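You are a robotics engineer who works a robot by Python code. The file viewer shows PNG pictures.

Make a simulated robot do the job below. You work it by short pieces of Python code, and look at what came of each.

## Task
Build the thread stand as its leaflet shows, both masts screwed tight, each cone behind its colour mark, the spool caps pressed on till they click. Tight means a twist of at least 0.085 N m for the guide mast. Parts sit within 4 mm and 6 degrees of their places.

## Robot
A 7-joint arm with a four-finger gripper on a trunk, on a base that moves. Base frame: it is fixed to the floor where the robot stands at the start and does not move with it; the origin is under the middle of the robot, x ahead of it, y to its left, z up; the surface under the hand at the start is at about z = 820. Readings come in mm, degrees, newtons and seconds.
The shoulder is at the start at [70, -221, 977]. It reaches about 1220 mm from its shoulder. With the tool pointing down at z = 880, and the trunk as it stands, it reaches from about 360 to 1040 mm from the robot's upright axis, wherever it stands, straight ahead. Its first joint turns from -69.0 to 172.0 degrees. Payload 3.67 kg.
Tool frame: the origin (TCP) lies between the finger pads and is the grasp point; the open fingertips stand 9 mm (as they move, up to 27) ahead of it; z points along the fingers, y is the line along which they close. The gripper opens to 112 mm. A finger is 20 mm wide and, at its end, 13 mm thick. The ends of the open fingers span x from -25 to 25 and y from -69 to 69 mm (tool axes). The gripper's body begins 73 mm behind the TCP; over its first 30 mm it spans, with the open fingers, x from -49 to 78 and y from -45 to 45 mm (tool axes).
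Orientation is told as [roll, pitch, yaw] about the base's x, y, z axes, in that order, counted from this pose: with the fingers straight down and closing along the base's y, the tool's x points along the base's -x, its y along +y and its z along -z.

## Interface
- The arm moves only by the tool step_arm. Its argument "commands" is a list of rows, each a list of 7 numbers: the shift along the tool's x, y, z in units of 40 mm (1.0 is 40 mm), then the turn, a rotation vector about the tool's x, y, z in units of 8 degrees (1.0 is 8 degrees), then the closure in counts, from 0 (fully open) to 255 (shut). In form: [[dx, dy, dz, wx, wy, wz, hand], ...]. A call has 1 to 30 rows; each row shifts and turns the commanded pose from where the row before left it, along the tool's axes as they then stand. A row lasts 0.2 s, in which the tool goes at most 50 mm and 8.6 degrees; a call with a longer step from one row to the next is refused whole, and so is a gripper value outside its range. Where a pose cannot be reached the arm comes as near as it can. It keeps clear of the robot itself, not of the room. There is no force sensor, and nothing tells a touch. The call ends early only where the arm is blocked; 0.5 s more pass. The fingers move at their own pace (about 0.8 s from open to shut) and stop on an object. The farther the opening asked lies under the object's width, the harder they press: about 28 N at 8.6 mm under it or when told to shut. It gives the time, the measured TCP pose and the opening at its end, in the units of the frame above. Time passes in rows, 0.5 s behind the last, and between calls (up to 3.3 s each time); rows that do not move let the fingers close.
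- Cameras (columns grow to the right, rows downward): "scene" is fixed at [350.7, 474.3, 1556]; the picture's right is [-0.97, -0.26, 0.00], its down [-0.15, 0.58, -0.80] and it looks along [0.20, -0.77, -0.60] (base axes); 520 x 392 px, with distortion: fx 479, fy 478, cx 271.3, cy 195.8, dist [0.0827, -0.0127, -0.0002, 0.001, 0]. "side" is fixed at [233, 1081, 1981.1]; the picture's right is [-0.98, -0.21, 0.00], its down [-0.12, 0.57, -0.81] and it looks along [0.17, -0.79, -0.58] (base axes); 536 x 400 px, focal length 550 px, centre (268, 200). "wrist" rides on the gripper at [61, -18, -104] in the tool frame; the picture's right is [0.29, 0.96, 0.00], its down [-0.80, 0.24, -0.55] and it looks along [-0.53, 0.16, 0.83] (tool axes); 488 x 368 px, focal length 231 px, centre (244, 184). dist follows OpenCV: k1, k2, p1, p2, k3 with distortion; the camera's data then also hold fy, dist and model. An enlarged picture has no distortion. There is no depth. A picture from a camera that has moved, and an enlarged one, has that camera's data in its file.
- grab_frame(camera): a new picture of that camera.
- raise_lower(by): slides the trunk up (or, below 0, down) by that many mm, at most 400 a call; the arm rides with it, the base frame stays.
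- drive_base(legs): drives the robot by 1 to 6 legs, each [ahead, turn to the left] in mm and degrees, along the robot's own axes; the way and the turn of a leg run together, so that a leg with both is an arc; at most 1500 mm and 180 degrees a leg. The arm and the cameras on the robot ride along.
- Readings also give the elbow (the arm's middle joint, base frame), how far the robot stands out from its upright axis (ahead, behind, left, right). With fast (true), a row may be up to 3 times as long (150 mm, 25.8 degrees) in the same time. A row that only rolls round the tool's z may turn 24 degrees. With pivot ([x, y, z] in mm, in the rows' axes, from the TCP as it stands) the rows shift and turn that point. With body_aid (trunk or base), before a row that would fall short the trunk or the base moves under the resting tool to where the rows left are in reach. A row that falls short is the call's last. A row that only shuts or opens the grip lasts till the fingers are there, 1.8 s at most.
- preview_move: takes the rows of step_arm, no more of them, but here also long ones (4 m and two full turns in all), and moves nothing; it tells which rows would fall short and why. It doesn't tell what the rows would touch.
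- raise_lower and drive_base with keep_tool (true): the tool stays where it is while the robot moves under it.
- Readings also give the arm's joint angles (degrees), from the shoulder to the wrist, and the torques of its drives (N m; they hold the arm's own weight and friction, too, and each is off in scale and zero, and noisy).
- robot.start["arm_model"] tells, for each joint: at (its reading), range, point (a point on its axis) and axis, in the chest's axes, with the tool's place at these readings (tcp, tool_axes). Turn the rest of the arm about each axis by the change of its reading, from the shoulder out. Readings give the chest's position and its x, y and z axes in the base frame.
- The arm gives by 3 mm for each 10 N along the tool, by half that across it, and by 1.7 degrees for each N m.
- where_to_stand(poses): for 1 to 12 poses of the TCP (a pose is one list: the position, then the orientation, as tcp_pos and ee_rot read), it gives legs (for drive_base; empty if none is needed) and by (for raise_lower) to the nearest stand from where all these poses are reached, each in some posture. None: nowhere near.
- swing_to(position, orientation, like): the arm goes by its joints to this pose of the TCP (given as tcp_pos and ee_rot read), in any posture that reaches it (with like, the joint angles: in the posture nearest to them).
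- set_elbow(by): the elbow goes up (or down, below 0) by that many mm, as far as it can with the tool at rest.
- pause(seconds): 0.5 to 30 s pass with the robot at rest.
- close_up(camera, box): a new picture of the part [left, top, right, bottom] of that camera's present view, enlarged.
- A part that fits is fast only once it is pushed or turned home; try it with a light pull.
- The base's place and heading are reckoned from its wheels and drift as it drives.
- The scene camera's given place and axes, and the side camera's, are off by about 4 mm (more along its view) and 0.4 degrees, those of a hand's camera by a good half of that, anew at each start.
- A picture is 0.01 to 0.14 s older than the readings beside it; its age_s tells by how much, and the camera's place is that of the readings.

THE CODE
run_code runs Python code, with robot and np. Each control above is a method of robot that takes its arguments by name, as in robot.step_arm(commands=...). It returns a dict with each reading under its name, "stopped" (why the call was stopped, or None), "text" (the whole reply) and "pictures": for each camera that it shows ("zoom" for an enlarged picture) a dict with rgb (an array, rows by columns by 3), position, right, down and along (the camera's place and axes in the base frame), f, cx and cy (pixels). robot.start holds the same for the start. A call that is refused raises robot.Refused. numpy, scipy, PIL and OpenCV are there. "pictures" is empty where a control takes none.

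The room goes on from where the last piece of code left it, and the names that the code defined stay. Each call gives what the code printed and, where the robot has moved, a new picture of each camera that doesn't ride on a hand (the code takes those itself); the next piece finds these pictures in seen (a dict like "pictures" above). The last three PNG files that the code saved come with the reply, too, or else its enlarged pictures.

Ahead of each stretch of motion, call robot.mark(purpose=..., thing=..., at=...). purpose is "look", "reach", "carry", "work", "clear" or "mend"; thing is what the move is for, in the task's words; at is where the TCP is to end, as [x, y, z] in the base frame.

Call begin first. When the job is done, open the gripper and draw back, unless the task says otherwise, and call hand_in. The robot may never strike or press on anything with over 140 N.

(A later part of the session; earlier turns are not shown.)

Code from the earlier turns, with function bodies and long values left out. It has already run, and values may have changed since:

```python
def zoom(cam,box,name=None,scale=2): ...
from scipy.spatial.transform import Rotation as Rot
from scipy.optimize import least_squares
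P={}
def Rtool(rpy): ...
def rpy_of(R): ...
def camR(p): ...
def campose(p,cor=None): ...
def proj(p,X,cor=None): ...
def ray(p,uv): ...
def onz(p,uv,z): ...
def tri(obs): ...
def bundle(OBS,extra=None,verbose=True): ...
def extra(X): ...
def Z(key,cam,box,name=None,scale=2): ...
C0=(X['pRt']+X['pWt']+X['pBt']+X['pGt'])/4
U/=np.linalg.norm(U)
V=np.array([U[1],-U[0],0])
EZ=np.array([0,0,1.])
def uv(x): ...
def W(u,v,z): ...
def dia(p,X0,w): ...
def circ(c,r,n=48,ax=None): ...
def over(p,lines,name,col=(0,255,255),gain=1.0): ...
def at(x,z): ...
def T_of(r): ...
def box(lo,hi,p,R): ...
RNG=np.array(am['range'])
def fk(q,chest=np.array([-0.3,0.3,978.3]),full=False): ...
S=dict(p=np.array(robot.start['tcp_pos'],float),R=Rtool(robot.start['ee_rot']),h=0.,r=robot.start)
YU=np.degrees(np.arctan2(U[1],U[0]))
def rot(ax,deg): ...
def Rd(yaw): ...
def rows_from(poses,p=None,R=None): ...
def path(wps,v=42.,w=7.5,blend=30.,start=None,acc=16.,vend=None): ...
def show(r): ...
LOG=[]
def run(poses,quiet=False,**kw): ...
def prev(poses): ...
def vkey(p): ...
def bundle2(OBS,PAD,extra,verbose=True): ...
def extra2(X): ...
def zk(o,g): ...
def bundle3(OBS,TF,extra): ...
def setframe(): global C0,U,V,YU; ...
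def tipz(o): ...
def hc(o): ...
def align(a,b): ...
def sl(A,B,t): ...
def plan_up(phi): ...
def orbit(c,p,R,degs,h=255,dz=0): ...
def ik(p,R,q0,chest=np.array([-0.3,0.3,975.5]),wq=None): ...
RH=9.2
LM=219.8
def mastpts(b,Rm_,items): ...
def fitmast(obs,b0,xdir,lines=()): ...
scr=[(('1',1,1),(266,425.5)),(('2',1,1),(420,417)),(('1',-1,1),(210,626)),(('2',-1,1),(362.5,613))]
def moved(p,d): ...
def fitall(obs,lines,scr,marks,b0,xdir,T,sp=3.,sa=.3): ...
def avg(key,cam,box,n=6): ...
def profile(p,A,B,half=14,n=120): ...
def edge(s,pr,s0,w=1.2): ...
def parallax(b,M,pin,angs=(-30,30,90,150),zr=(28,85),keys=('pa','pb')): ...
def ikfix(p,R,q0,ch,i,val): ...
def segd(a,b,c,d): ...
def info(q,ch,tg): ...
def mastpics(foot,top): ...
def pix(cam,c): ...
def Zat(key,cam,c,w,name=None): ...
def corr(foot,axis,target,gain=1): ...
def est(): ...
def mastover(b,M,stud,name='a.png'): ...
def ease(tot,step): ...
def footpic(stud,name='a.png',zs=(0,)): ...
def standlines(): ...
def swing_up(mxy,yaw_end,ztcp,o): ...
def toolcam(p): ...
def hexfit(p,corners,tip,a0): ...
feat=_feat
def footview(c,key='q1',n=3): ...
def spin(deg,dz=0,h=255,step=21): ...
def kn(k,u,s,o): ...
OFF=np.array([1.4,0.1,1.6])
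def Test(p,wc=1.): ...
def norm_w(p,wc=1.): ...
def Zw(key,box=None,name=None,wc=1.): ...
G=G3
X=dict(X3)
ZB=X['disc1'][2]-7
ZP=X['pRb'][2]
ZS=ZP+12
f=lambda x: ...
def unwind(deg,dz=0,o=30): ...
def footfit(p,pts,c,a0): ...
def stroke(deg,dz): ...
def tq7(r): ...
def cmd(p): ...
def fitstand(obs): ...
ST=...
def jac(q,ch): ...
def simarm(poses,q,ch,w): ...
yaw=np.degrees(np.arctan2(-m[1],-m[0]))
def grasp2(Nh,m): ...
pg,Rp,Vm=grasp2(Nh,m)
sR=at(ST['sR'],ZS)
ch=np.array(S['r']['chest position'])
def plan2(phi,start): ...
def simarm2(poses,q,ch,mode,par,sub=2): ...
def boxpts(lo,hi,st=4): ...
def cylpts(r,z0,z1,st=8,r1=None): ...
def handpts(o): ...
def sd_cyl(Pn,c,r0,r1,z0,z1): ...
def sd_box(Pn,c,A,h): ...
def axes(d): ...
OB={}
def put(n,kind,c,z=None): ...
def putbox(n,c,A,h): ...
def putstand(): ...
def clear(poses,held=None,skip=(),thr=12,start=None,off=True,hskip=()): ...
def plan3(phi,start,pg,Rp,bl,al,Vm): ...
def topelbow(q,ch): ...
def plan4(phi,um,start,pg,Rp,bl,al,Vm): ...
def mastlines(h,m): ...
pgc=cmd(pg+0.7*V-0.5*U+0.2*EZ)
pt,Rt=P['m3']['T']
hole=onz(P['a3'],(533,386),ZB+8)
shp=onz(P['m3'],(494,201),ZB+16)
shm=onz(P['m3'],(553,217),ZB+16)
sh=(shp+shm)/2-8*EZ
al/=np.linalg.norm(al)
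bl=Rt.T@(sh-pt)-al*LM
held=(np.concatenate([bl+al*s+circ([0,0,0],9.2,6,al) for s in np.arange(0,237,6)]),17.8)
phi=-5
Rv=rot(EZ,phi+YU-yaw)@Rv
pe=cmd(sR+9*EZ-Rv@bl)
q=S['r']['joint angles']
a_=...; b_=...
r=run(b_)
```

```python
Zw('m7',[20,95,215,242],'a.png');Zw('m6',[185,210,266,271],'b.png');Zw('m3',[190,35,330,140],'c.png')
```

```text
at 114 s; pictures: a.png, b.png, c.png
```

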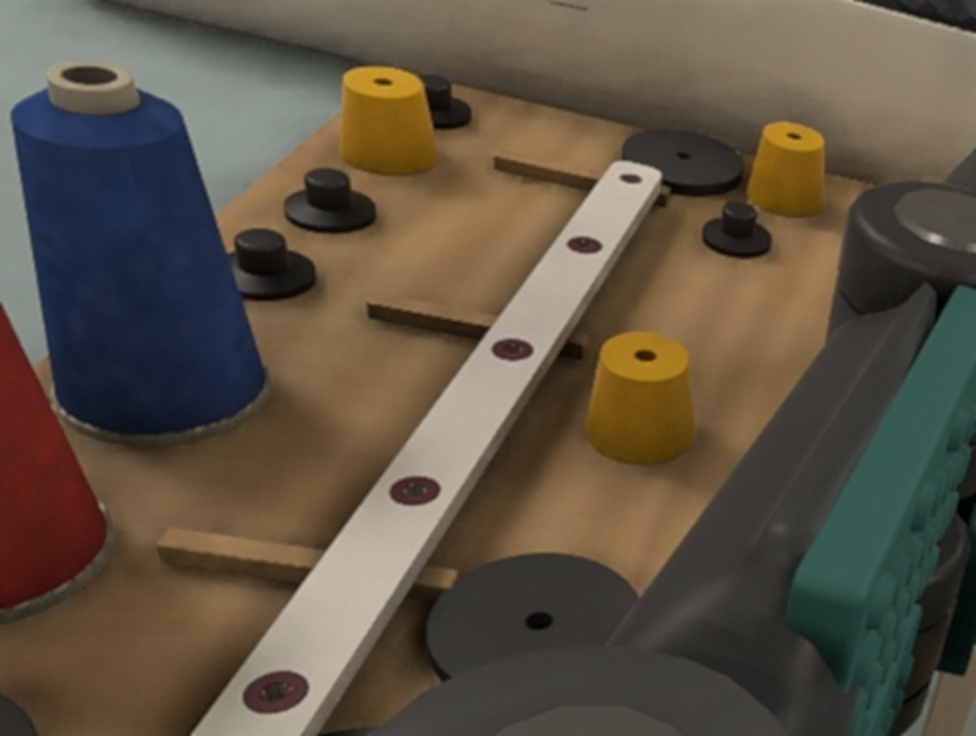

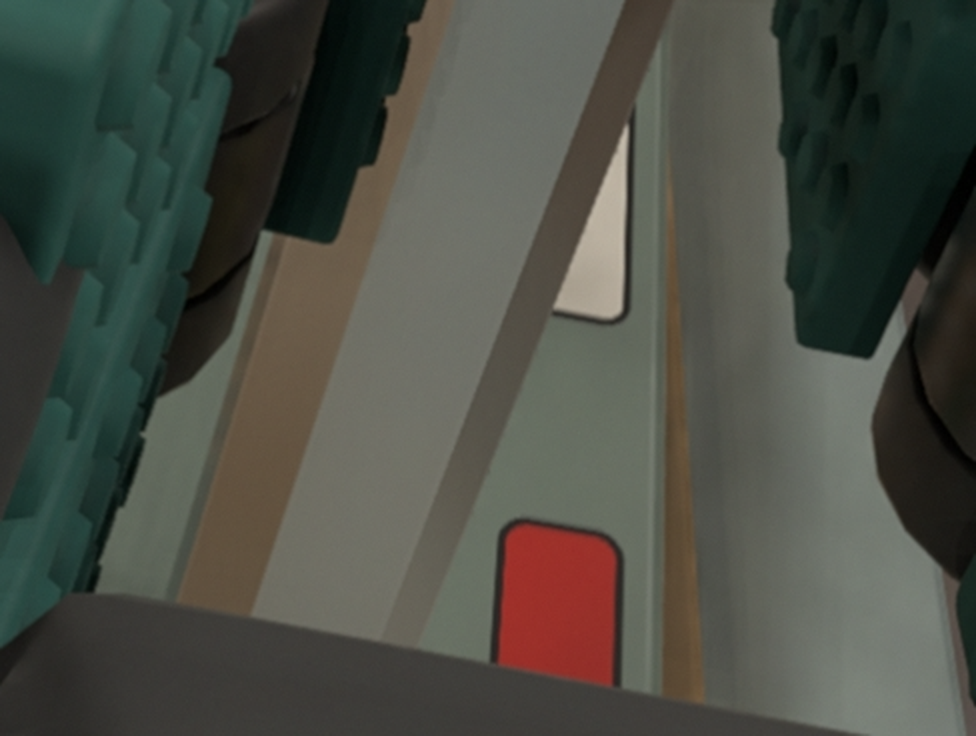

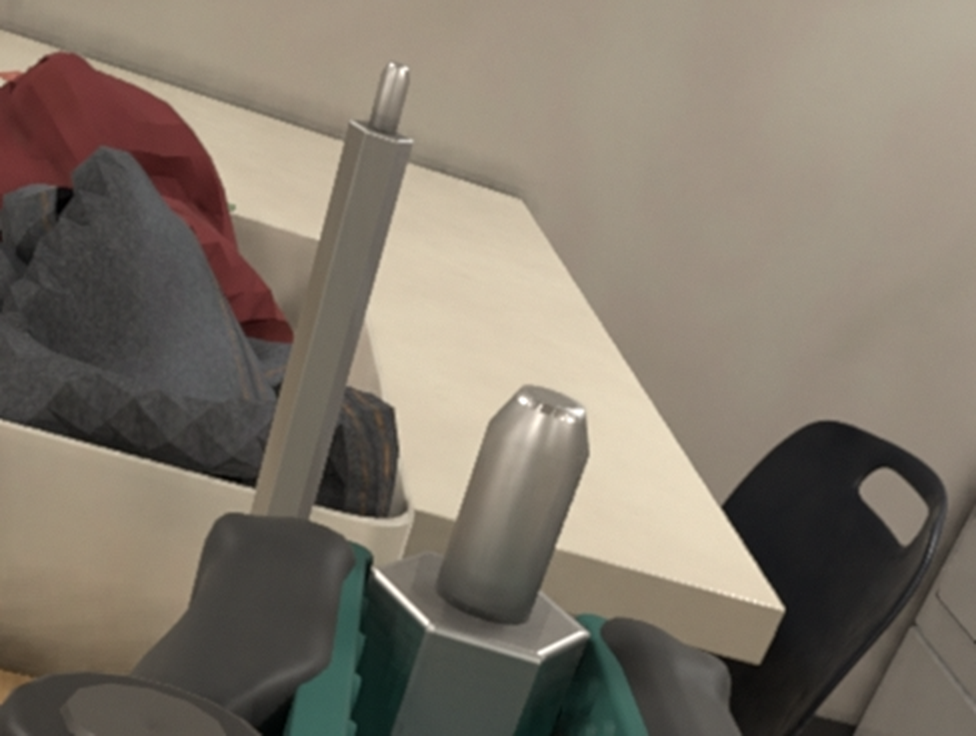

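```python
def fitall2(obs,lines,scr,pts,b0,xdir,T,o,sp=3.,sa=.4):
    x_=np.array([xdir[0],xdir[1],0]);x_/=np.linalg.norm(x_);M0=np.stack([x_,np.cross(EZ,x_),EZ],1)
    def un(x): return b0+x[:3],Rot.from_rotvec(np.radians(x[3:6])).as_matrix()@M0
    def f(x):
        b,M=un(x);r=[];d=x[9:15];pp=lambda k:moved(P[k],d) if P[k]['cam']=='wrist' else P[k]
        for k,a,z,rr,u,s in obs:
            z={'tip':LM+x[6],'seam':x[7],'top':LM+x[8]}.get(z,z)
            r+=list((proj(pp(k),mastpts(b,M,[(a,z,rr)]))[0]-u)/s)
        for k,a,u,s in lines:
            q=proj(pp(k),mastpts(b,M,[(a,60,RH-.1),(a,LM,RH-.1)]));e=q[1]-q[0];e/=np.linalg.norm(e);w=np.array(u)-q[0];r.append((e[0]*w[1]-e[1]*w[0])/s)
        Q=Rot.from_rotvec(np.radians(d[3:6])).as_matrix()
        for k,ft,u in scr: r+=list((proj(P[k],T[0]+d[:3]+Q@T[1]@feat(ft,o,G))-u)/2.5)
        for k,Xp,u,s in pts: r+=list((proj(pp(k),Xp)-u)/s)
        return np.array(r+[(x[6]-16.1)/.3,(x[7]-13.6)/.2,x[8]/0.25]+list(d[:3]/sp)+list(d[3:]/sa))
    s=least_squares(f,[0,0,0,0,0,0,16,14,0]+[0]*6,loss='soft_l1');b,M=un(s.x);cov=np.linalg.inv(s.jac.T@s.jac)
    print('foot',uv(b),'sd',np.sqrt(np.diag(cov))[:3],'top',uv(b+M[:,2]*LM),'par',s.x[6:9],'d',uv(C0+s.x[9:12]),s.x[12:],'\nres',np.round(s.fun,1));return b,M,s.x[9:15]
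R9=9.08
obs=[('m1',a,0,R9,u,2) for a,u in [(-30,(391,444)),(30,(468,489)),(90,(569,469)),(150,(591,405))]]+[('m1',a,'seam',R9,u,2) for a,u in [(-30,(397,316)),(30,(475,363)),(90,(576,345))]]
obs+=[('m2',a,'top',R9,u,2) for a,u in [(-30,(583,215)),(30,(645,248)),(90,(721,236)),(150,(733,196)),(-90,(598,177))]]+[('m2',0,'tip',0,(663,79),2)]
obs+=[('m3',a,'top',R9,u,3) for a,u in [(-90,(373,569)),(-30,(429,628)),(30,(538,659)),(90,(587,633))]]+[('m3',0,'tip',0,(551,398),3)]
lines=[('m6',-90,(283,238),4),('m6',-90,(179,600),4),('m6',-30,(252,614),4),('m6',30,(625,0),4),('m6',30,(381,640),4),('m6',90,(672,0),4),('m6',90,(417,645),4)]
X['e4']=onz(P['u1'],(416,160),X['e1'][2])
pts=[('m7',X[n],u,s) for n,u,s in [('blue',(90,75),1.5),('yD',(383,82),1.2),('yB',(794,136),1.2),('yC',(645,356),1.5),('disc2',(539,621),2),('e1',(276,692),2),('e2',(415,491),1.5),('e3',(512,350),1.5),('e4',(584,245),1.5),('bh2',(630,179),1.5),('disc4',(683,156),1.5)]]+[('m3',at(ST['sG'],ZP+236),(398,65),3)]
T=P['m3']['T']
b,M,d=fitall2(obs,lines,[('m2',('K',1,-1),(255,247)),('m2',('K',1,1),(552,392)),('m2',('B',1,1),(235,592)),('m2',('2',1,1),(260,733))],pts,T[0]+T[1]@bl,-T[1][:,2],T,17.9)
print('pred',uv(T[0]+T[1]@bl),'stud',uv(sR),'stud base seen',uv(onz(P['m1'],(507,575),ZP)))
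over(P['m1'],[circ(sR,2),circ(at(sR,ZP),3),circ(at(ST['R'],ZP),3),circ(b,3.3),mastpts(b,M,[(a,0,R9) for a in range(30,391,60)])],'a.png',gain=1.4)
```

```text
foot [195.16   8.87 864.01] sd [0.14 0.56 0.48] top [ 192.21    8.74 1083.79] par [16.12 13.7   0.02] d [ 0.31  0.28 -1.27] [ 0.15 -0.02 -0.02] 
res [-1.4 -1.3  0.5  0.3  1.   0.7 -0.  -0.9 -1.8  0.  -0.1  0.6  0.8 -0.  -0.6  1.4 -0.7 -0.9  0.1 -0.5  1.4 -0.1 -0.3  0.8  1.1 -0.1 -1.4  0.3 -0.8
 -1.   1.2 -0.2  0.2  0.5 -0.   0.1 -0.2  1.2  0.2 -0.1 -0.  -0.6 -0.6 -0.7  0.4  0.4  0.9 -0.2 -0.5 -0.2 -0.8  0.7  1.3 -0.3  1.   0.6  0.2 -0.3
 -0.6 -0.4  0.2 -0.5  0.4 -0.5 -0.4 -0.1 -0.8 -0.6 -0.1 -0.1 -0.9  0.7  0.4  0.8 -1.   0.1  0.5  0.1  0.1  0.1 -0.4  0.4 -0.1 -0. ]
pred [193.65   8.36 865.73] stud [192.68   8.72 857.36] stud base seen [192.53   8.33 845.36]
at 114 s; pictures: a.png
```

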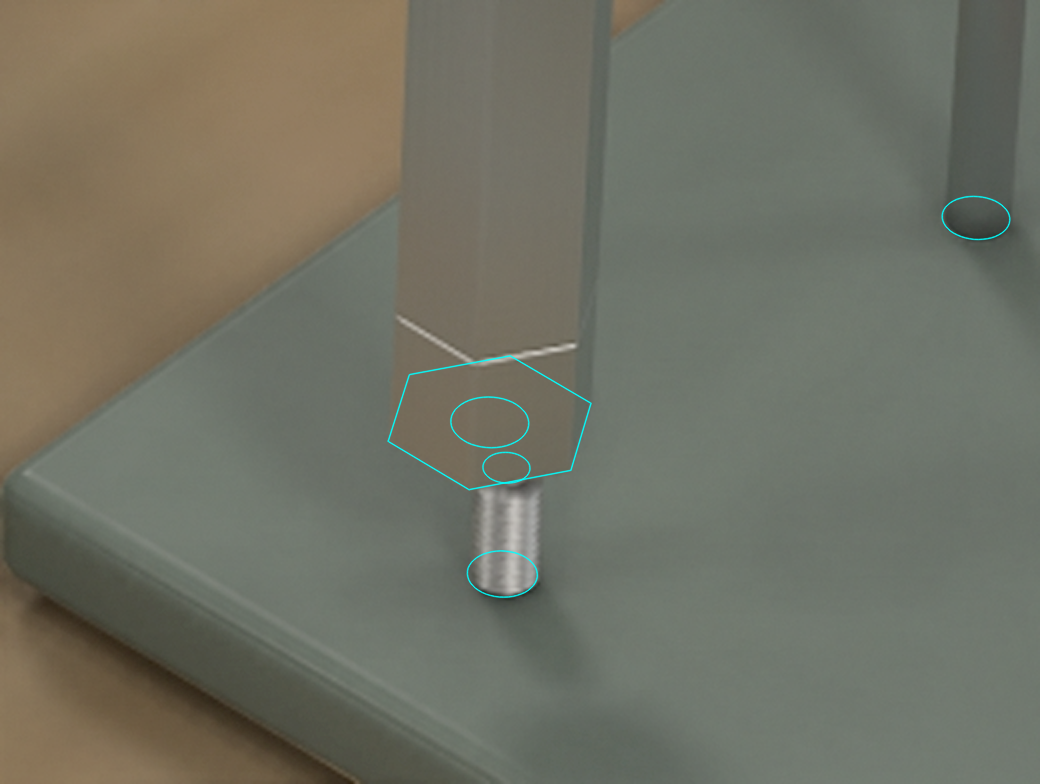

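```python
sR=W(192.5,8.38,ZS)
p1,R1=corr(b,M[:,2],sR+1.6*EZ);M=align(M[:,2],EZ)@M
robot.mark(purpose='carry',thing='guide mast',at=[float(v) for v in p1+OFF])
run(path([(p1,R1,255)],v=3))
def footpic(stud,M,zs,name='a.png'):
    x,y=pix('scene',stud+3*EZ);p=avg('q1','scene',[x-10,y-7.5,x+10,y+7.5],3);L=[circ(at(stud,ZP),3)]
    for z0 in zs: L+=[mastpts(stud+z0*EZ,M,[(a,z,R9) for a in range(-30,151,60)]) for z in (0,13.65)]
    over(p,L,name,gain=1.5)
footpic(sR,M,(1.6,));Zw('m7b',[20,95,215,242],'b.png');Zat('m2b','scene',sR+215*EZ+25*U,30,'c.png')
```

```text
t 114.3 uvz [ 214.15   10.38 1056.  ] rpy [-6.9, 87.5, 54.0] open 17.9 err [1.3  1.53 1.2 ] aerr [ 0.09 -0.25 -0.08] 
 q [136.0, -11.8, 5.8, 118.4, -48.2, -95.4, -14.9] tq [44.34, 5.33, -1.86, -6.22, -0.61, -2.02, 0.27] chest z 1173.6 stop None
at 114 s; pictures: scene, side, a.png, b.png, c.png
```

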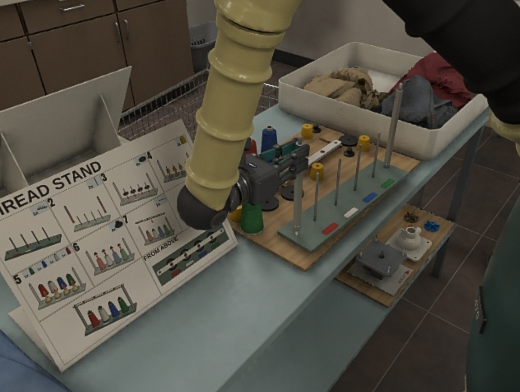

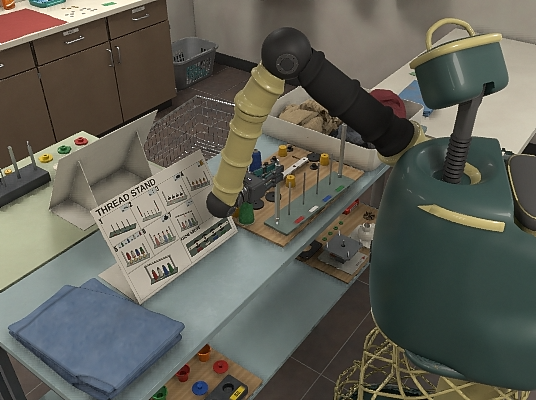

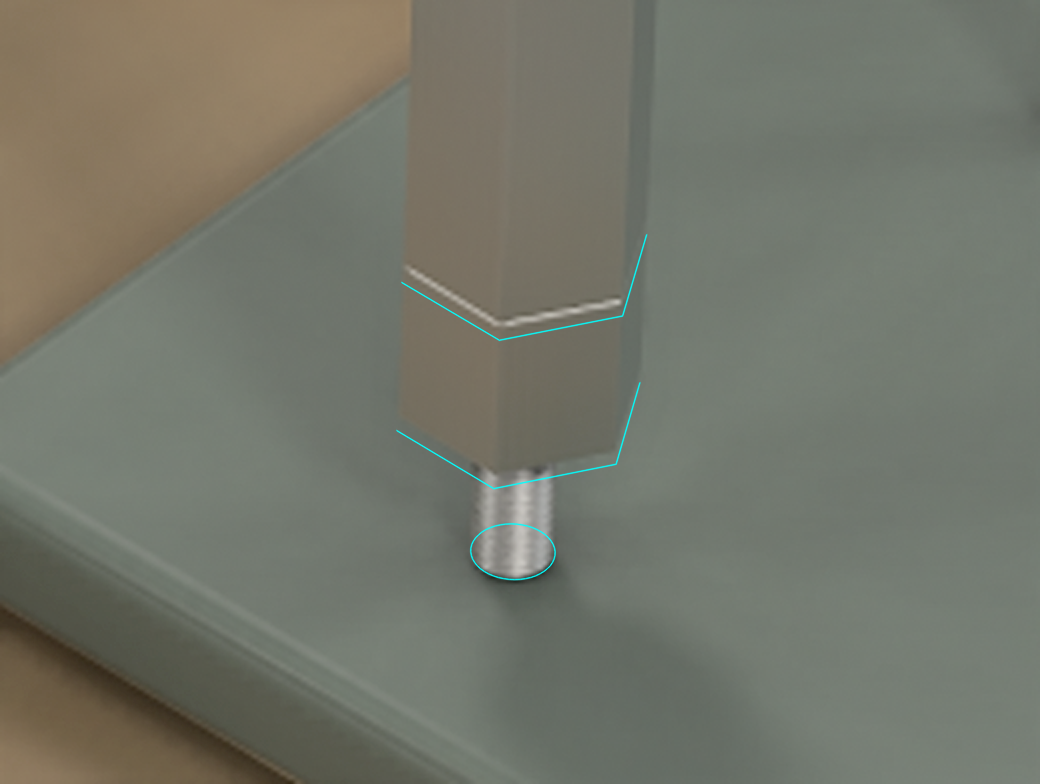

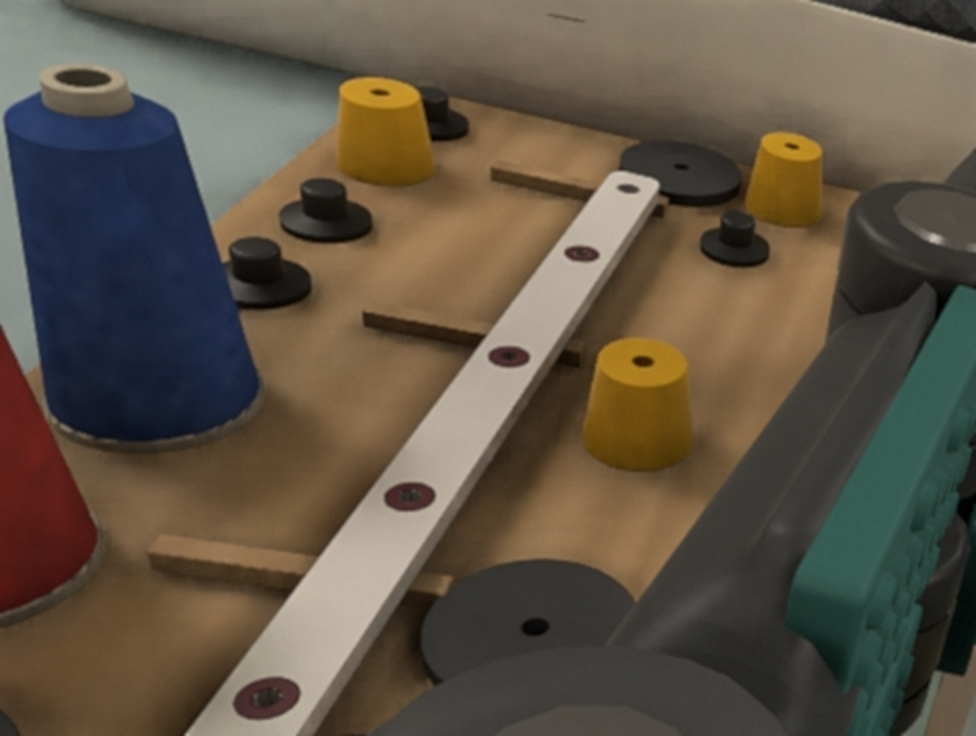

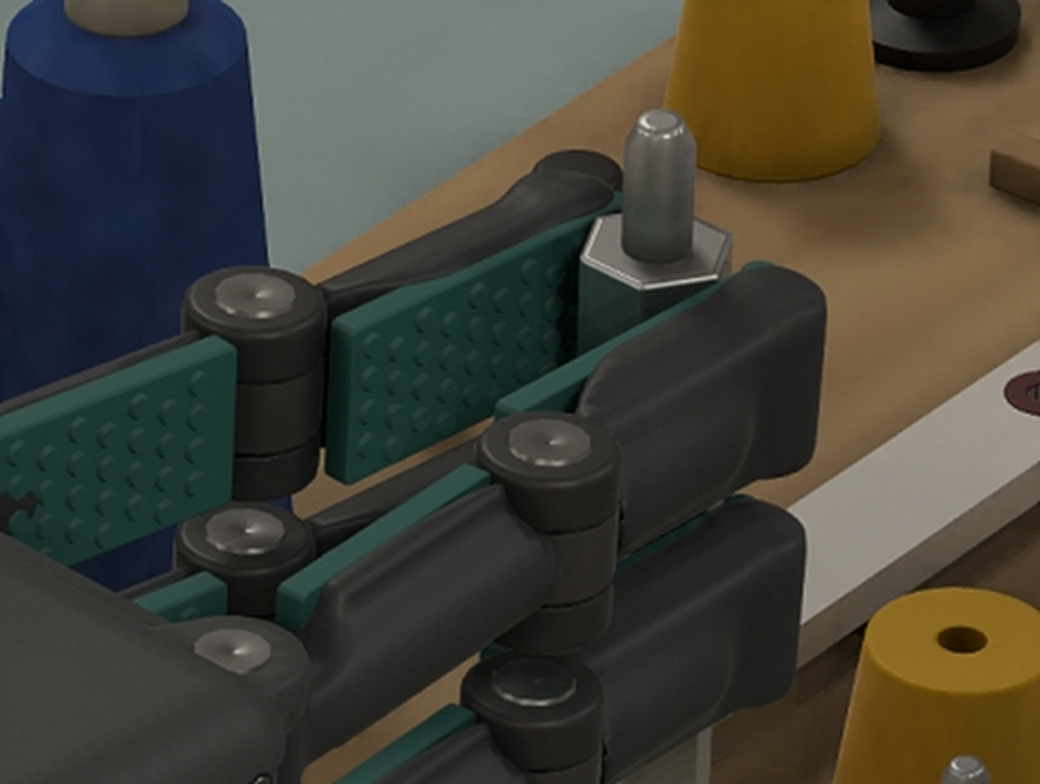

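```python
import inspect
print(uv(sR),M, uv(b), T if 'T' in globals() else None)
footpic(sR,M,(1.6,),'a.png')
Zat('q2','side',sR+20*EZ,14,'b.png')
Zw('m7c',None,'c.png')
```

```text
[192.5    8.38 857.36] [[ 0.48 -0.88  0.  ]
 [ 0.88  0.48 -0.  ]
 [ 0.    0.    1.  ]] [195.16   8.87 864.01] (array([ 517.37, -301.4 , 1061.17]), array([[-0.03, -0.87, -0.49],
       [-0.05,  0.49, -0.87],
       [ 1.  , -0.  , -0.06]]))
at 114 s; pictures: a.png, b.png, c.png
```

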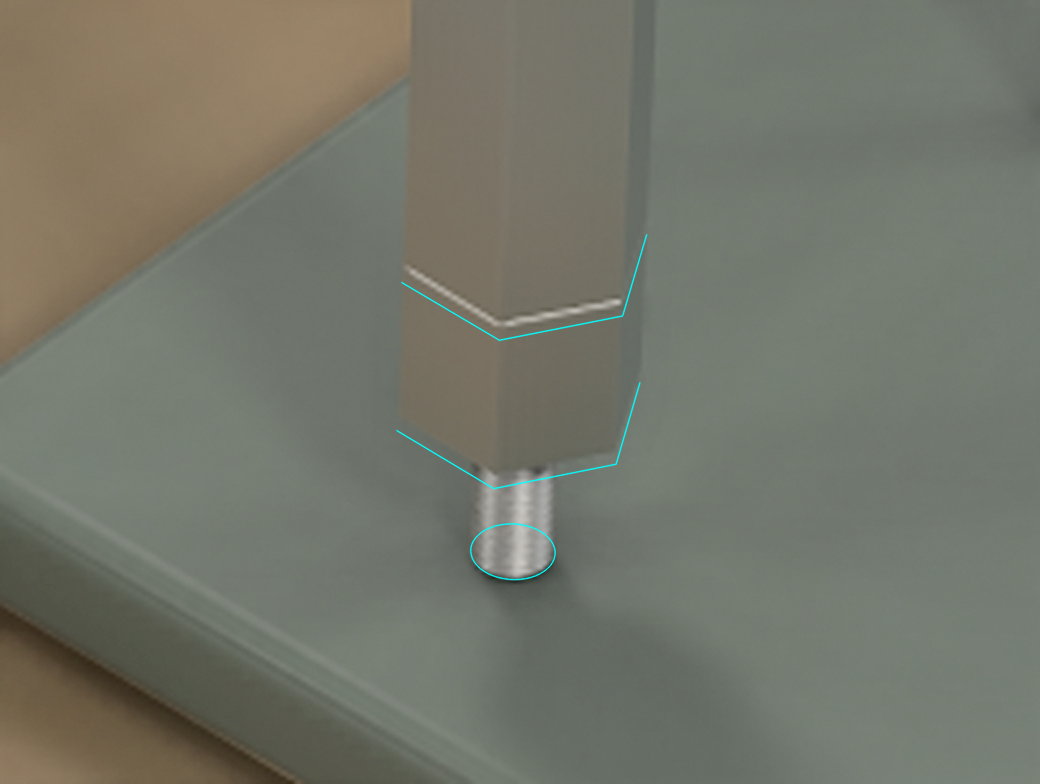

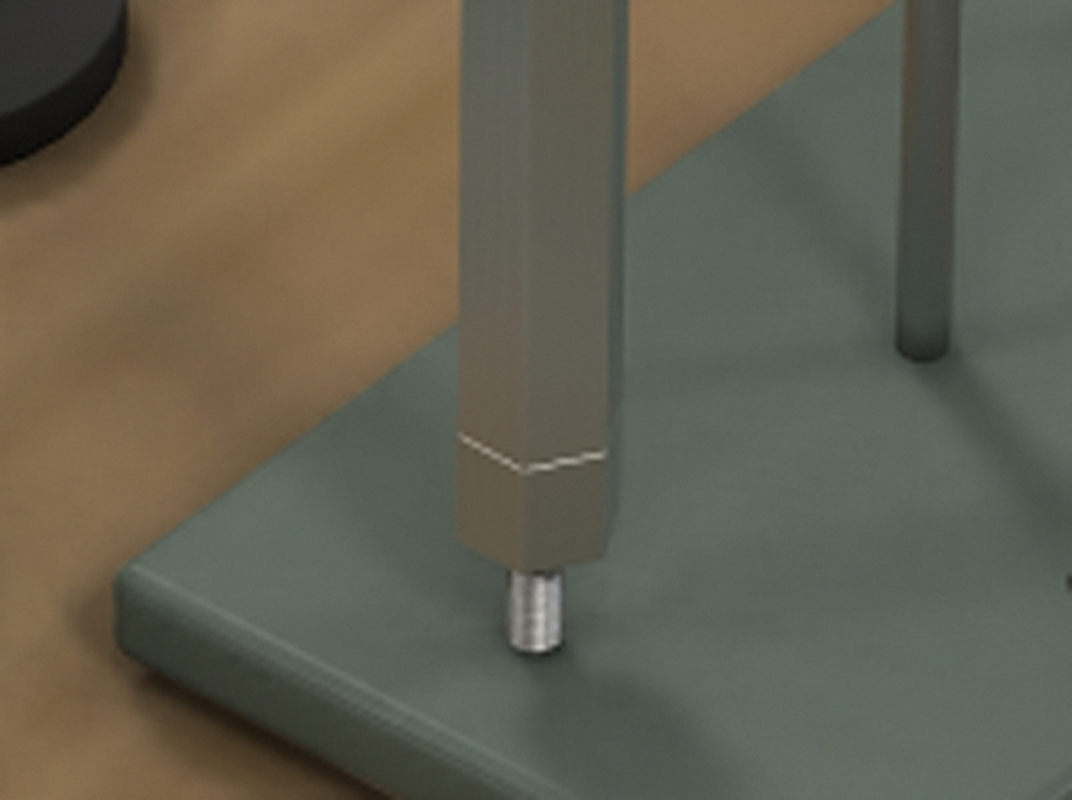

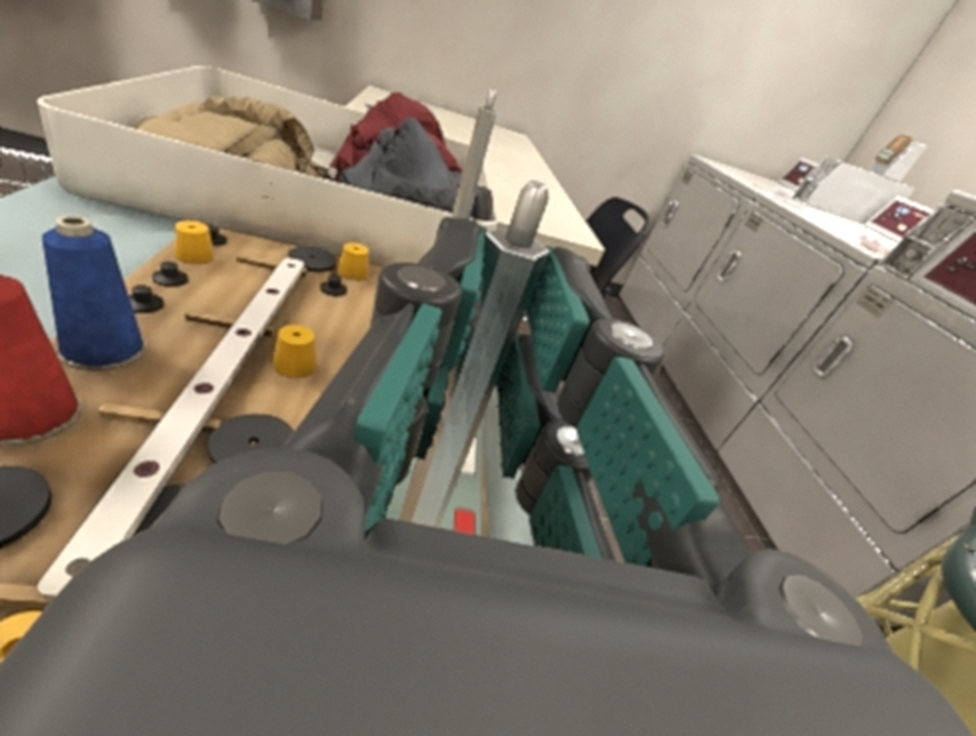

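```python
print(obs);print(lines);print(scr);print([(k,uv(a),u,s) for k,a,u,s in pts]);print(LM,RH,R9)
for k in ['m3','m6','m7','m7b','m7c']:
    print(k,uv(P[k]['T'][0]) if 'T' in P[k] else None)
for l in LOG[-4:]: print(uv(l[0]),uv(np.array(l[3]['tcp_pos'])),l[3]['ee_rot'],l[3]['joint torques'])
```

```text
[('m1', -30, 0, 9.08, (391, 444), 2), ('m1', 30, 0, 9.08, (468, 489), 2), ('m1', 90, 0, 9.08, (569, 469), 2), ('m1', 150, 0, 9.08, (591, 405), 2), ('m1', -30, 'seam', 9.08, (397, 316), 2), ('m1', 30, 'seam', 9.08, (475, 363), 2), ('m1', 90, 'seam', 9.08, (576, 345), 2), ('m2', -30, 'top', 9.08, (583, 215), 2), ('m2', 30, 'top', 9.08, (645, 248), 2), ('m2', 90, 'top', 9.08, (721, 236), 2), ('m2', 150, 'top', 9.08, (733, 196), 2), ('m2', -90, 'top', 9.08, (598, 177), 2), ('m2', 0, 'tip', 0, (663, 79), 2), ('m3', -90, 'top', 9.08, (373, 569), 3), ('m3', -30, 'top', 9.08, (429, 628), 3), ('m3', 30, 'top', 9.08, (538, 659), 3), ('m3', 90, 'top', 9.08, (587, 633), 3), ('m3', 0, 'tip', 0, (551, 398), 3)]
[('m6', -90, (283, 238), 4), ('m6', -90, (179, 600), 4), ('m6', -30, (252, 614), 4), ('m6', 30, (625, 0), 4), ('m6', 30, (381, 640), 4), ('m6', 90, (672, 0), 4), ('m6', 90, (417, 645), 4)]
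[(('1', 1, 1), (266, 425.5)), (('2', 1, 1), (420, 417)), (('1', -1, 1), (210, 626)), (('2', -1, 1), (362.5, 613))]
[('m7', array([-15.39, 254.97, 941.49]), (90, 75), 1.5), ('m7', array([-196.96,  260.13,  866.35]), (383, 82), 1.2), ('m7', array([-242.42,   92.2 ,  866.37]), (794, 136), 1.2), ('m7', array([-39.84, 113.44, 866.37]), (645, 356), 1.5), ('m7', array([ 63.45, 117.01, 838.38]), (539, 621), 2), ('m7', array([106.55, 166.47, 847.39]), (276, 692), 2), ('m7', array([ 26.51, 164.3 , 847.39]), (415, 491), 1.5), ('m7', array([-53.54, 162.08, 847.39]), (512, 350), 1.5), ('m7', array([-132.89,  159.98,  847.39]), (584, 245), 1.5), ('m7', array([-198.21,  158.  ,  847.39]), (630, 179), 1.5), ('m7', array([-248.34,  144.46,  838.38]), (683, 156), 1.5), ('m3', array([-176.56,  -15.07, 1081.36]), (398, 65), 3)]
219.8 9.2 9.08
m3 [ 213.64   10.24 1061.17]
m6 [ 213.64   10.24 1061.17]
m7 [ 213.64   10.24 1061.17]
m7b [ 213.51   10.09 1055.83]
m7c [ 213.51   10.09 1055.83]
[-174.74   70.5   859.35] [-174.87   71.01  860.8 ] [-0.2, -3.1, 60.1] [27.09, -31.5, 0.1, -8.24, -0.04, 0.39, 0.27]
[ -60.66   66.76 1060.4 ] [ -59.     66.66 1060.6 ] [-0.2, 64.4, 60.4] [40.45, -2.52, -9.85, -7.8, -0.76, -1.6, 0.18]
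[ 212.88    9.22 1060.1 ] [ 213.93   10.14 1061.4 ] [-0.2, 86.5, 60.6] [43.36, 4.84, -1.8, -7.1, -0.49, -2.21, 0.24]
[ 212.84    8.85 1054.8 ] [ 214.15   10.38 1056.  ] [-6.9, 87.5, 54.0] [44.34, 5.33, -1.86, -6.22, -0.61, -2.02, 0.27]
at 114 s; pictures: none, as the robot has not moved
```

```python
for k in ['m3','m6']:
    p=dict(P[k]);T0=p['T'];T1=P['m7b']['T'];Q=T1[1]@T0[1].T
    p['position']=T1[0]+Q@(np.array(p['position'])-T0[0])
    for a_ in ['right','down','along']: p[a_]=Q@np.array(p[a_])
    p['T']=T1;P[k+'b']=p
footview(sR,'q1');footpic(sR,M,(1.6,),'a.png')
obsb=[('q1',-30,'seam',9.08,(405,267),2),('q1',30,'seam',9.08,(499,325),2),('q1',90,'seam',9.08,(621,300),2),
('m2b',-30,'top',9.08,(581,258),2),('m2b',30,'top',9.08,(643,289),2),('m2b',90,'top',9.08,(719,279),2),('m2b',150,'top',9.08,(732,238),2),('m2b',0,'tip',0,(661,122),2),
('q2',-30,'seam',9.08,(459,434),3),('q2',30,'seam',9.08,(524,471),3),('q2',90,'seam',9.08,(606,454),3)]+[('m3b',)+o_[1:] for o_ in obs if o_[0]=='m3']
linesb=[('m6b',)+l[1:] for l in lines]
newpx=[(83,78),(380,92),(792,146),(643,361),(536,627),(267,698),(410,496),(509,357),(581,254),(628,189),(681,167)]
ptsb=[('m7b',o_[1],u_,o_[3]) for o_,u_ in zip(pts,newpx)]
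scrb=[('m2b',('K',1,-1),(255,295)),('m2b',('K',1,1),(549,441)),('m2b',('B',1,1),(233,649))]
bb,MM,dd=fitall2(obsb,linesb,scrb,ptsb,sR+2*EZ,M[:,0],P['m7b']['T'],17.9)
print(uv(sR))
bb2,MM2,dd2=fitall2(obsb,linesb,[],ptsb,sR+2*EZ,M[:,0],P['m7b']['T'],17.9,sp=.8,sa=.2)
print(proj(P['q2'],at(sR,ZP)),proj(P['q1'],at(sR,ZP)))
```

```text
foot [190.51   9.72 858.49] sd [0.19 0.66 0.53] top [ 191.9     8.97 1078.29] par [16.14 13.59 -0.02] d [-0.32  0.78 -1.81] [-0.01 -0.03 -0.14] 
res [-1.1 -0.   0.6  0.1  1.2  0.5 -0.4  1.  -0.6  0.  -0.  -1.1  0.9 -1.   0.5 -0.1 -1.2 -0.1 -0.4 -0.4  0.  -0.7 -1.3  0.5 -0.8 -0.7  1.2  0.1  0.2
  0.7  0.1  0.2 -0.2  1.3  0.3 -0.1  0.1 -0.6 -0.5 -1.  -0.1  0.5  1.  -0.2  0.3  0.8  0.3 -0.6  0.8  0.9 -0.3 -0.  -0.2 -0.4  0.5 -0.2  0.8 -0.3
  0.3 -0.2 -0.9 -0.2 -0.6 -0.2 -1.3  0.7 -0.1  0.1 -0.  -0.1  0.2 -0.2 -0.6 -0.  -0.1 -0.4]
[192.5    8.38 857.36]
foot [190.71   9.57 858.67] sd [0.18 0.6  0.5 ] top [ 192.16    8.8  1078.46] par [16.13 13.62 -0.06] d [ 0.3   0.72 -1.59] [-0.03 -0.01 -0.15] 
res [-1.1  0.   0.7  0.2  1.2  0.5 -0.4  1.2 -0.7  0.2 -0.  -0.9  0.9 -0.8  0.5  0.  -1.2 -0.1 -0.4 -0.5  0.1 -0.7 -1.1  0.4 -0.6 -0.9  1.2 -0.1  0.2
  0.6  0.2  0.1 -0.2  1.2  0.3  0.   0.2 -0.5 -0.3  1.4  0.5 -0.5  1.1  0.6 -0.1 -0.1 -0.3 -0.3  0.2  0.1  0.4 -0.2  0.1 -0.2 -0.9 -0.3 -0.5 -0.3
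 -1.1  0.5  0.1  0.1  0.1 -0.2  1.  -0.  -2.  -0.2 -0.  -0.8]
[535.03 633.5 ] [512.93 551.7 ]
at 114 s; pictures: a.png
```

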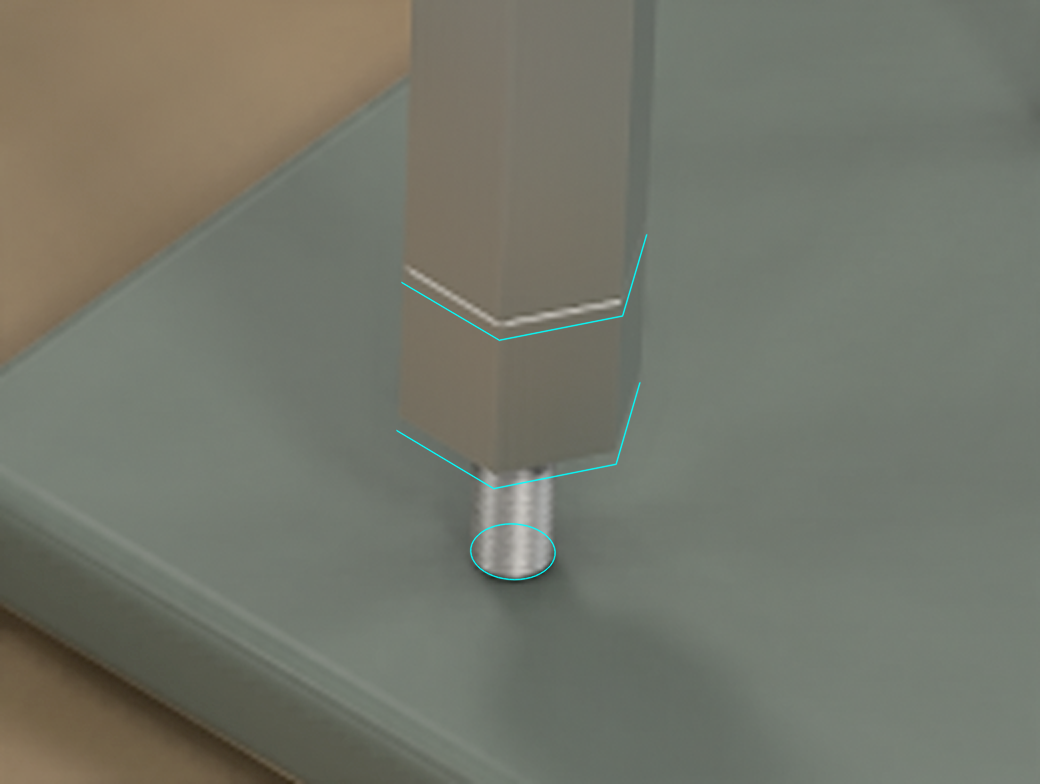

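```python
foot=W(190.9,9.45,858.8);top=W(192.1,8.8,1078.6);ax=(top-foot)/np.linalg.norm(top-foot)
p1,R1=corr(foot,ax,at(sR,858.8));print(uv(p1)-uv(S['p']),np.degrees(Rot.from_matrix(R1@S['R'].T).as_rotvec()))
robot.mark(purpose='carry',thing='second mast onto its stud',at=list(p1-4*EZ))
ps=[(p1,R1,255),(p1,R1,255),(p1-1*EZ,R1,255),(p1-2.5*EZ,R1,255),(p1-4*EZ,R1,255)]
r=run(ps)
footpic(sR,M,(-2.6,),'a.png')
```

```text
[ 0.53 -0.49  0.12] [0.35 0.03 0.  ]
t 115.7 uvz [ 214.59    9.41 1051.  ] rpy [0.1, 87.1, 60.8] open 17.9 err [1.22 1.05 0.08] aerr [ 0.25 -0.21 -0.28] 
 q [135.7, -11.7, 5.9, 118.3, -48.1, -95.0, -14.9] tq [44.66, 5.11, -1.31, -6.01, -0.47, -2.05, 0.21] chest z 1173.6 stop None
at 116 s; pictures: scene, side, a.png
```

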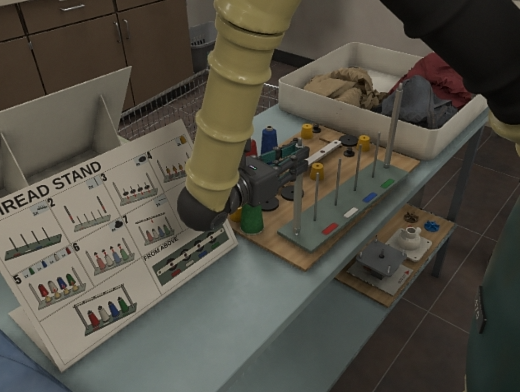

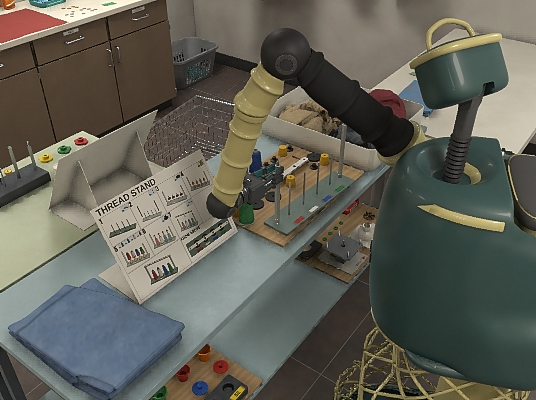

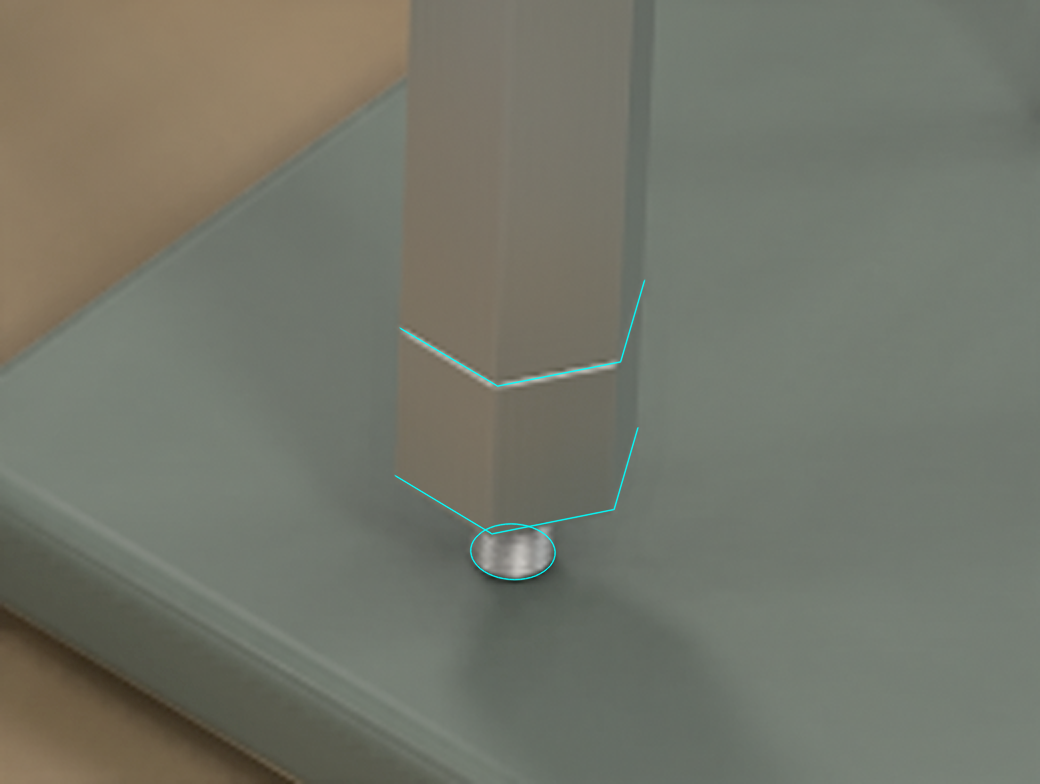

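```python
p1,R1=S['p'],S['R']
robot.mark(purpose='carry',thing='second mast onto its stud',at=list(p1-5.8*EZ))
r=run([(p1-d*EZ,R1,255) for d in (1.5,3,4.3,5.2,5.8)])
footpic(sR,M,(-8,),'a.png')
```

```text
t 117.0 uvz [ 213.6     9.64 1045.1 ] rpy [1.4, 87.1, 62.4] open 17.9 err [ 0.22  1.28 -0.02] aerr [ 0.28 -0.15  0.02] 
 q [135.1, -11.4, 6.0, 118.1, -48.3, -95.0, -14.5] tq [43.95, 5.29, -1.09, -6.78, -0.52, -1.82, 0.2] chest z 1172.9 stop None
at 117 s; pictures: scene, side, a.png
```

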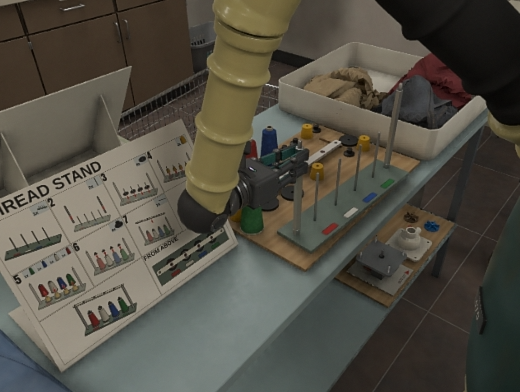

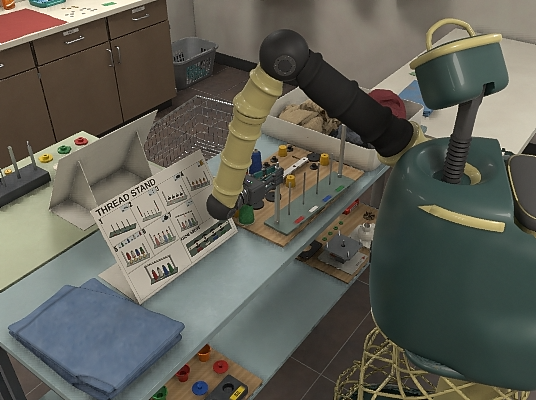

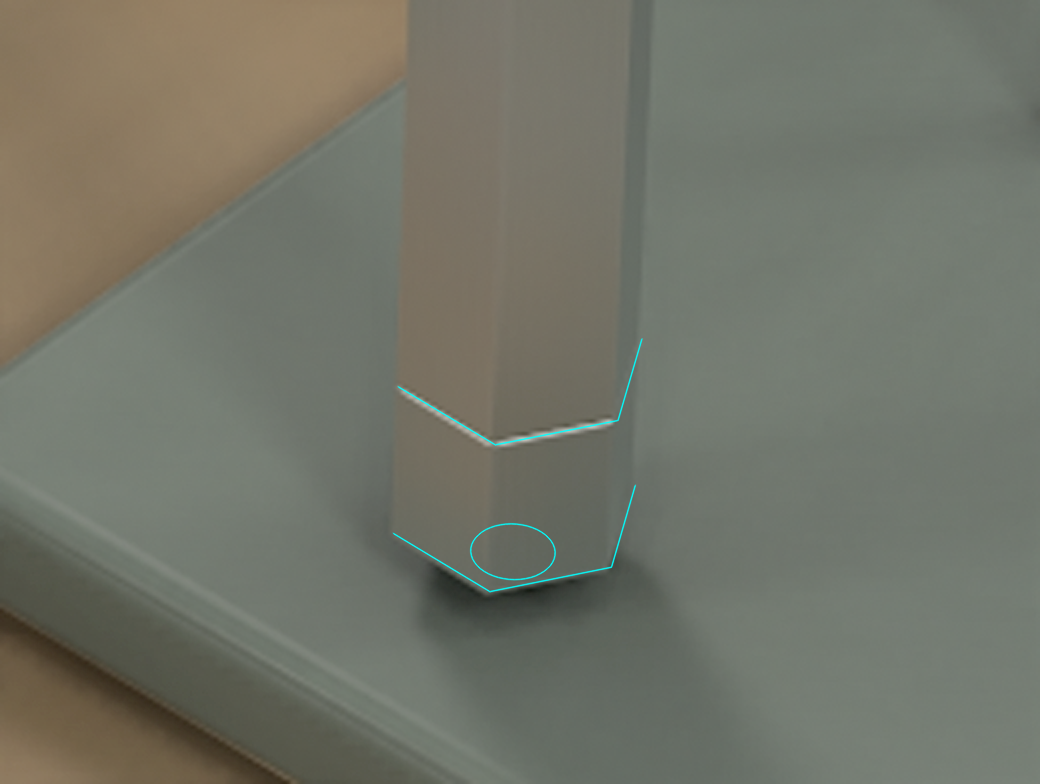

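```python
print(RNG)
q0=np.array(S['r']['joint angles']);ch=np.array(S['r']['chest position'])
keep=dict(S)
for ye in (61,121,181,241):
    ps=swing_up(cmd(sR),ye,1056,36)
    S.update(p=ps[-1][0],R=ps[-1][1]);ps2=stroke(-360,-1);S.update(keep)
    qs=simarm(ps+ps2,q0,ch,[1]*7)
    print(ye,np.round(qs[len(ps)-1]),np.round(qs[-1]))
for l in LOG[8:32]: print(np.round(uv(l[0])),l[3]['ee_rot'],np.round(l[3]['joint angles']),l[3]['opening'],l[3]['joint torques'][6],l[3]['time'])
```

```text
[[ -66.  170.]
 [ -23.  147.]
 [-147.  147.]
 [   2.  144.]
 [-164.  164.]
 [-115.  115.]
 [-172.  172.]]
60.9772045262101 87.41932293040215 16
61 [168.  37.   5. 134. -52. -49. -23.] [149. -23. -36. 144.  97. -40. 173.]
60.9772045262101 87.41932293040215 19
121 [166.  47.  12. 134. -61. -59. -75.] [155. -20. -33. 138.  61. -43. 160.]
60.9772045262101 87.41932293040215 25
181 [ 163.   55.   18.  134.  -66.  -66. -131.] [158. -19. -26. 134.  42. -41. 125.]
60.9772045262101 87.41932293040215 33
241 [ 160.  -14.  -23.  134. -146.   37. -107.] [154.  -9. -16. 144. -48.   8. 156.]
[-167.    4. 1050.] [-0.3, 78.0, 45.5] [151.  -8. -43. 125. -60. -66. -45.] 17.8 0.21 26.6
[-167.    4. 1045.] [-1.5, 78.4, 44.5] [150.  -8. -43. 125. -60. -66. -44.] 17.8 0.08 27.4
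[-174.   15. 1045.] [0.5, 77.8, 6.5] [142.   4. -49. 105. -36. -95. -48.] 17.8 0.51 29.8
[-177.   15. 1048.] [-1.8, 78.8, 4.2] [142.   4. -50. 105. -36. -96. -48.] 17.8 0.23 31.1
[-173.   15. 1048.] [-1.8, 78.8, 4.2] [142.   3. -50. 105. -36. -96. -48.] 17.8 0.24 31.8
[-173.   16. 1044.] [-1.5, 79.0, 4.2] [141.   4. -49. 105. -36. -96. -48.] 17.8 0.26 32.8
[-174.   17. 1043.] [-1.6, 78.9, 4.3] [141.   4. -49. 105. -36. -95. -48.] 17.8 0.23 34.4
[-174.   16. 1039.] [-0.6, 78.8, 5.2] [141.   4. -49. 105. -36. -95. -48.] 17.8 0.53 35.4
[-174.   18. 1040.] [-2.1, 78.7, 3.9] [141.   4. -49. 105. -36. -95. -48.] 33.9 0.26 36.2
[-185.    1. 1056.] [0.1, 0.0, 66.1] [ 170.    1.  -63.  115.   10.  -60. -134.] 36.1 0.3 40.7
[-188.    1. 1056.] [0.1, -0.3, 68.9] [ 168.    1.  -64.  115.   12.  -60. -139.] 12.2 0.28 42.1
[-188.    1. 1055.] [0.2, 0.5, -110.9] [ 125.   -6. -100.  115.   53.  -87.   -0.] 12.1 0.17 44.7
[-186.    1. 1054.] [-0.1, -0.1, 149.0] [ 113.   -3. -110.  115.   60.  -98.   93.] 12.1 0.26 46.4
[-186.    1. 1054.] [-0.1, 0.0, 84.2] [ 109.   -1. -113.  115.   63. -102.  155.] 12.1 0.21 47.9
[-186.    1. 1054.] [0.0, -0.3, 84.2] [ 170.    1.  -63.  115.   10.  -60. -152.] 29.6 0.36 52.3
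[-186.    1. 1053.] [0.2, 0.2, 84.1] [ 107.   -0. -114.  115.   63. -103.  154.] 11.9 0.18 56.8
[-186.    1. 1053.] [0.0, -0.3, 84.1] [ 170.    2.  -63.  115.   10.  -59. -152.] 29.8 0.29 61.3
[-186.    1. 1052.] [0.0, 0.0, 83.8] [ 107.   -0. -114.  115.   64. -103.  154.] 12.2 0.18 66.0
[-186.    1. 1052.] [-0.1, -0.4, 84.1] [ 170.    2.  -63.  115.   10.  -59. -152.] 29.5 0.29 70.5
[-186.    1. 1051.] [-0.1, 0.3, -166.4] [ 114.   -3. -109.  115.   60.  -96.   48.] 12.2 0.19 74.4
[-186.    1. 1051.] [0.0, 0.3, 166.2] [ 113.   -3. -109.  116.   60.  -97.   76.] 12.2 0.23 75.7
[-186.    1. 1051.] [-0.2, 0.1, 138.0] [ 113.   -3. -109.  116.   61.  -97.  104.] 12.2 0.24 76.9
[-186.    1. 1051.] [-0.3, 0.0, 110.1] [ 113.   -3. -109.  116.   61.  -97.  131.] 12.2 0.1 77.9
[-186.    1. 1051.] [-0.1, 0.0, 82.3] [ 109.   -1. -113.  116.   63. -101.  157.] 12.2 0.28 79.0
at 117 s; pictures: none, as the robot has not moved
```

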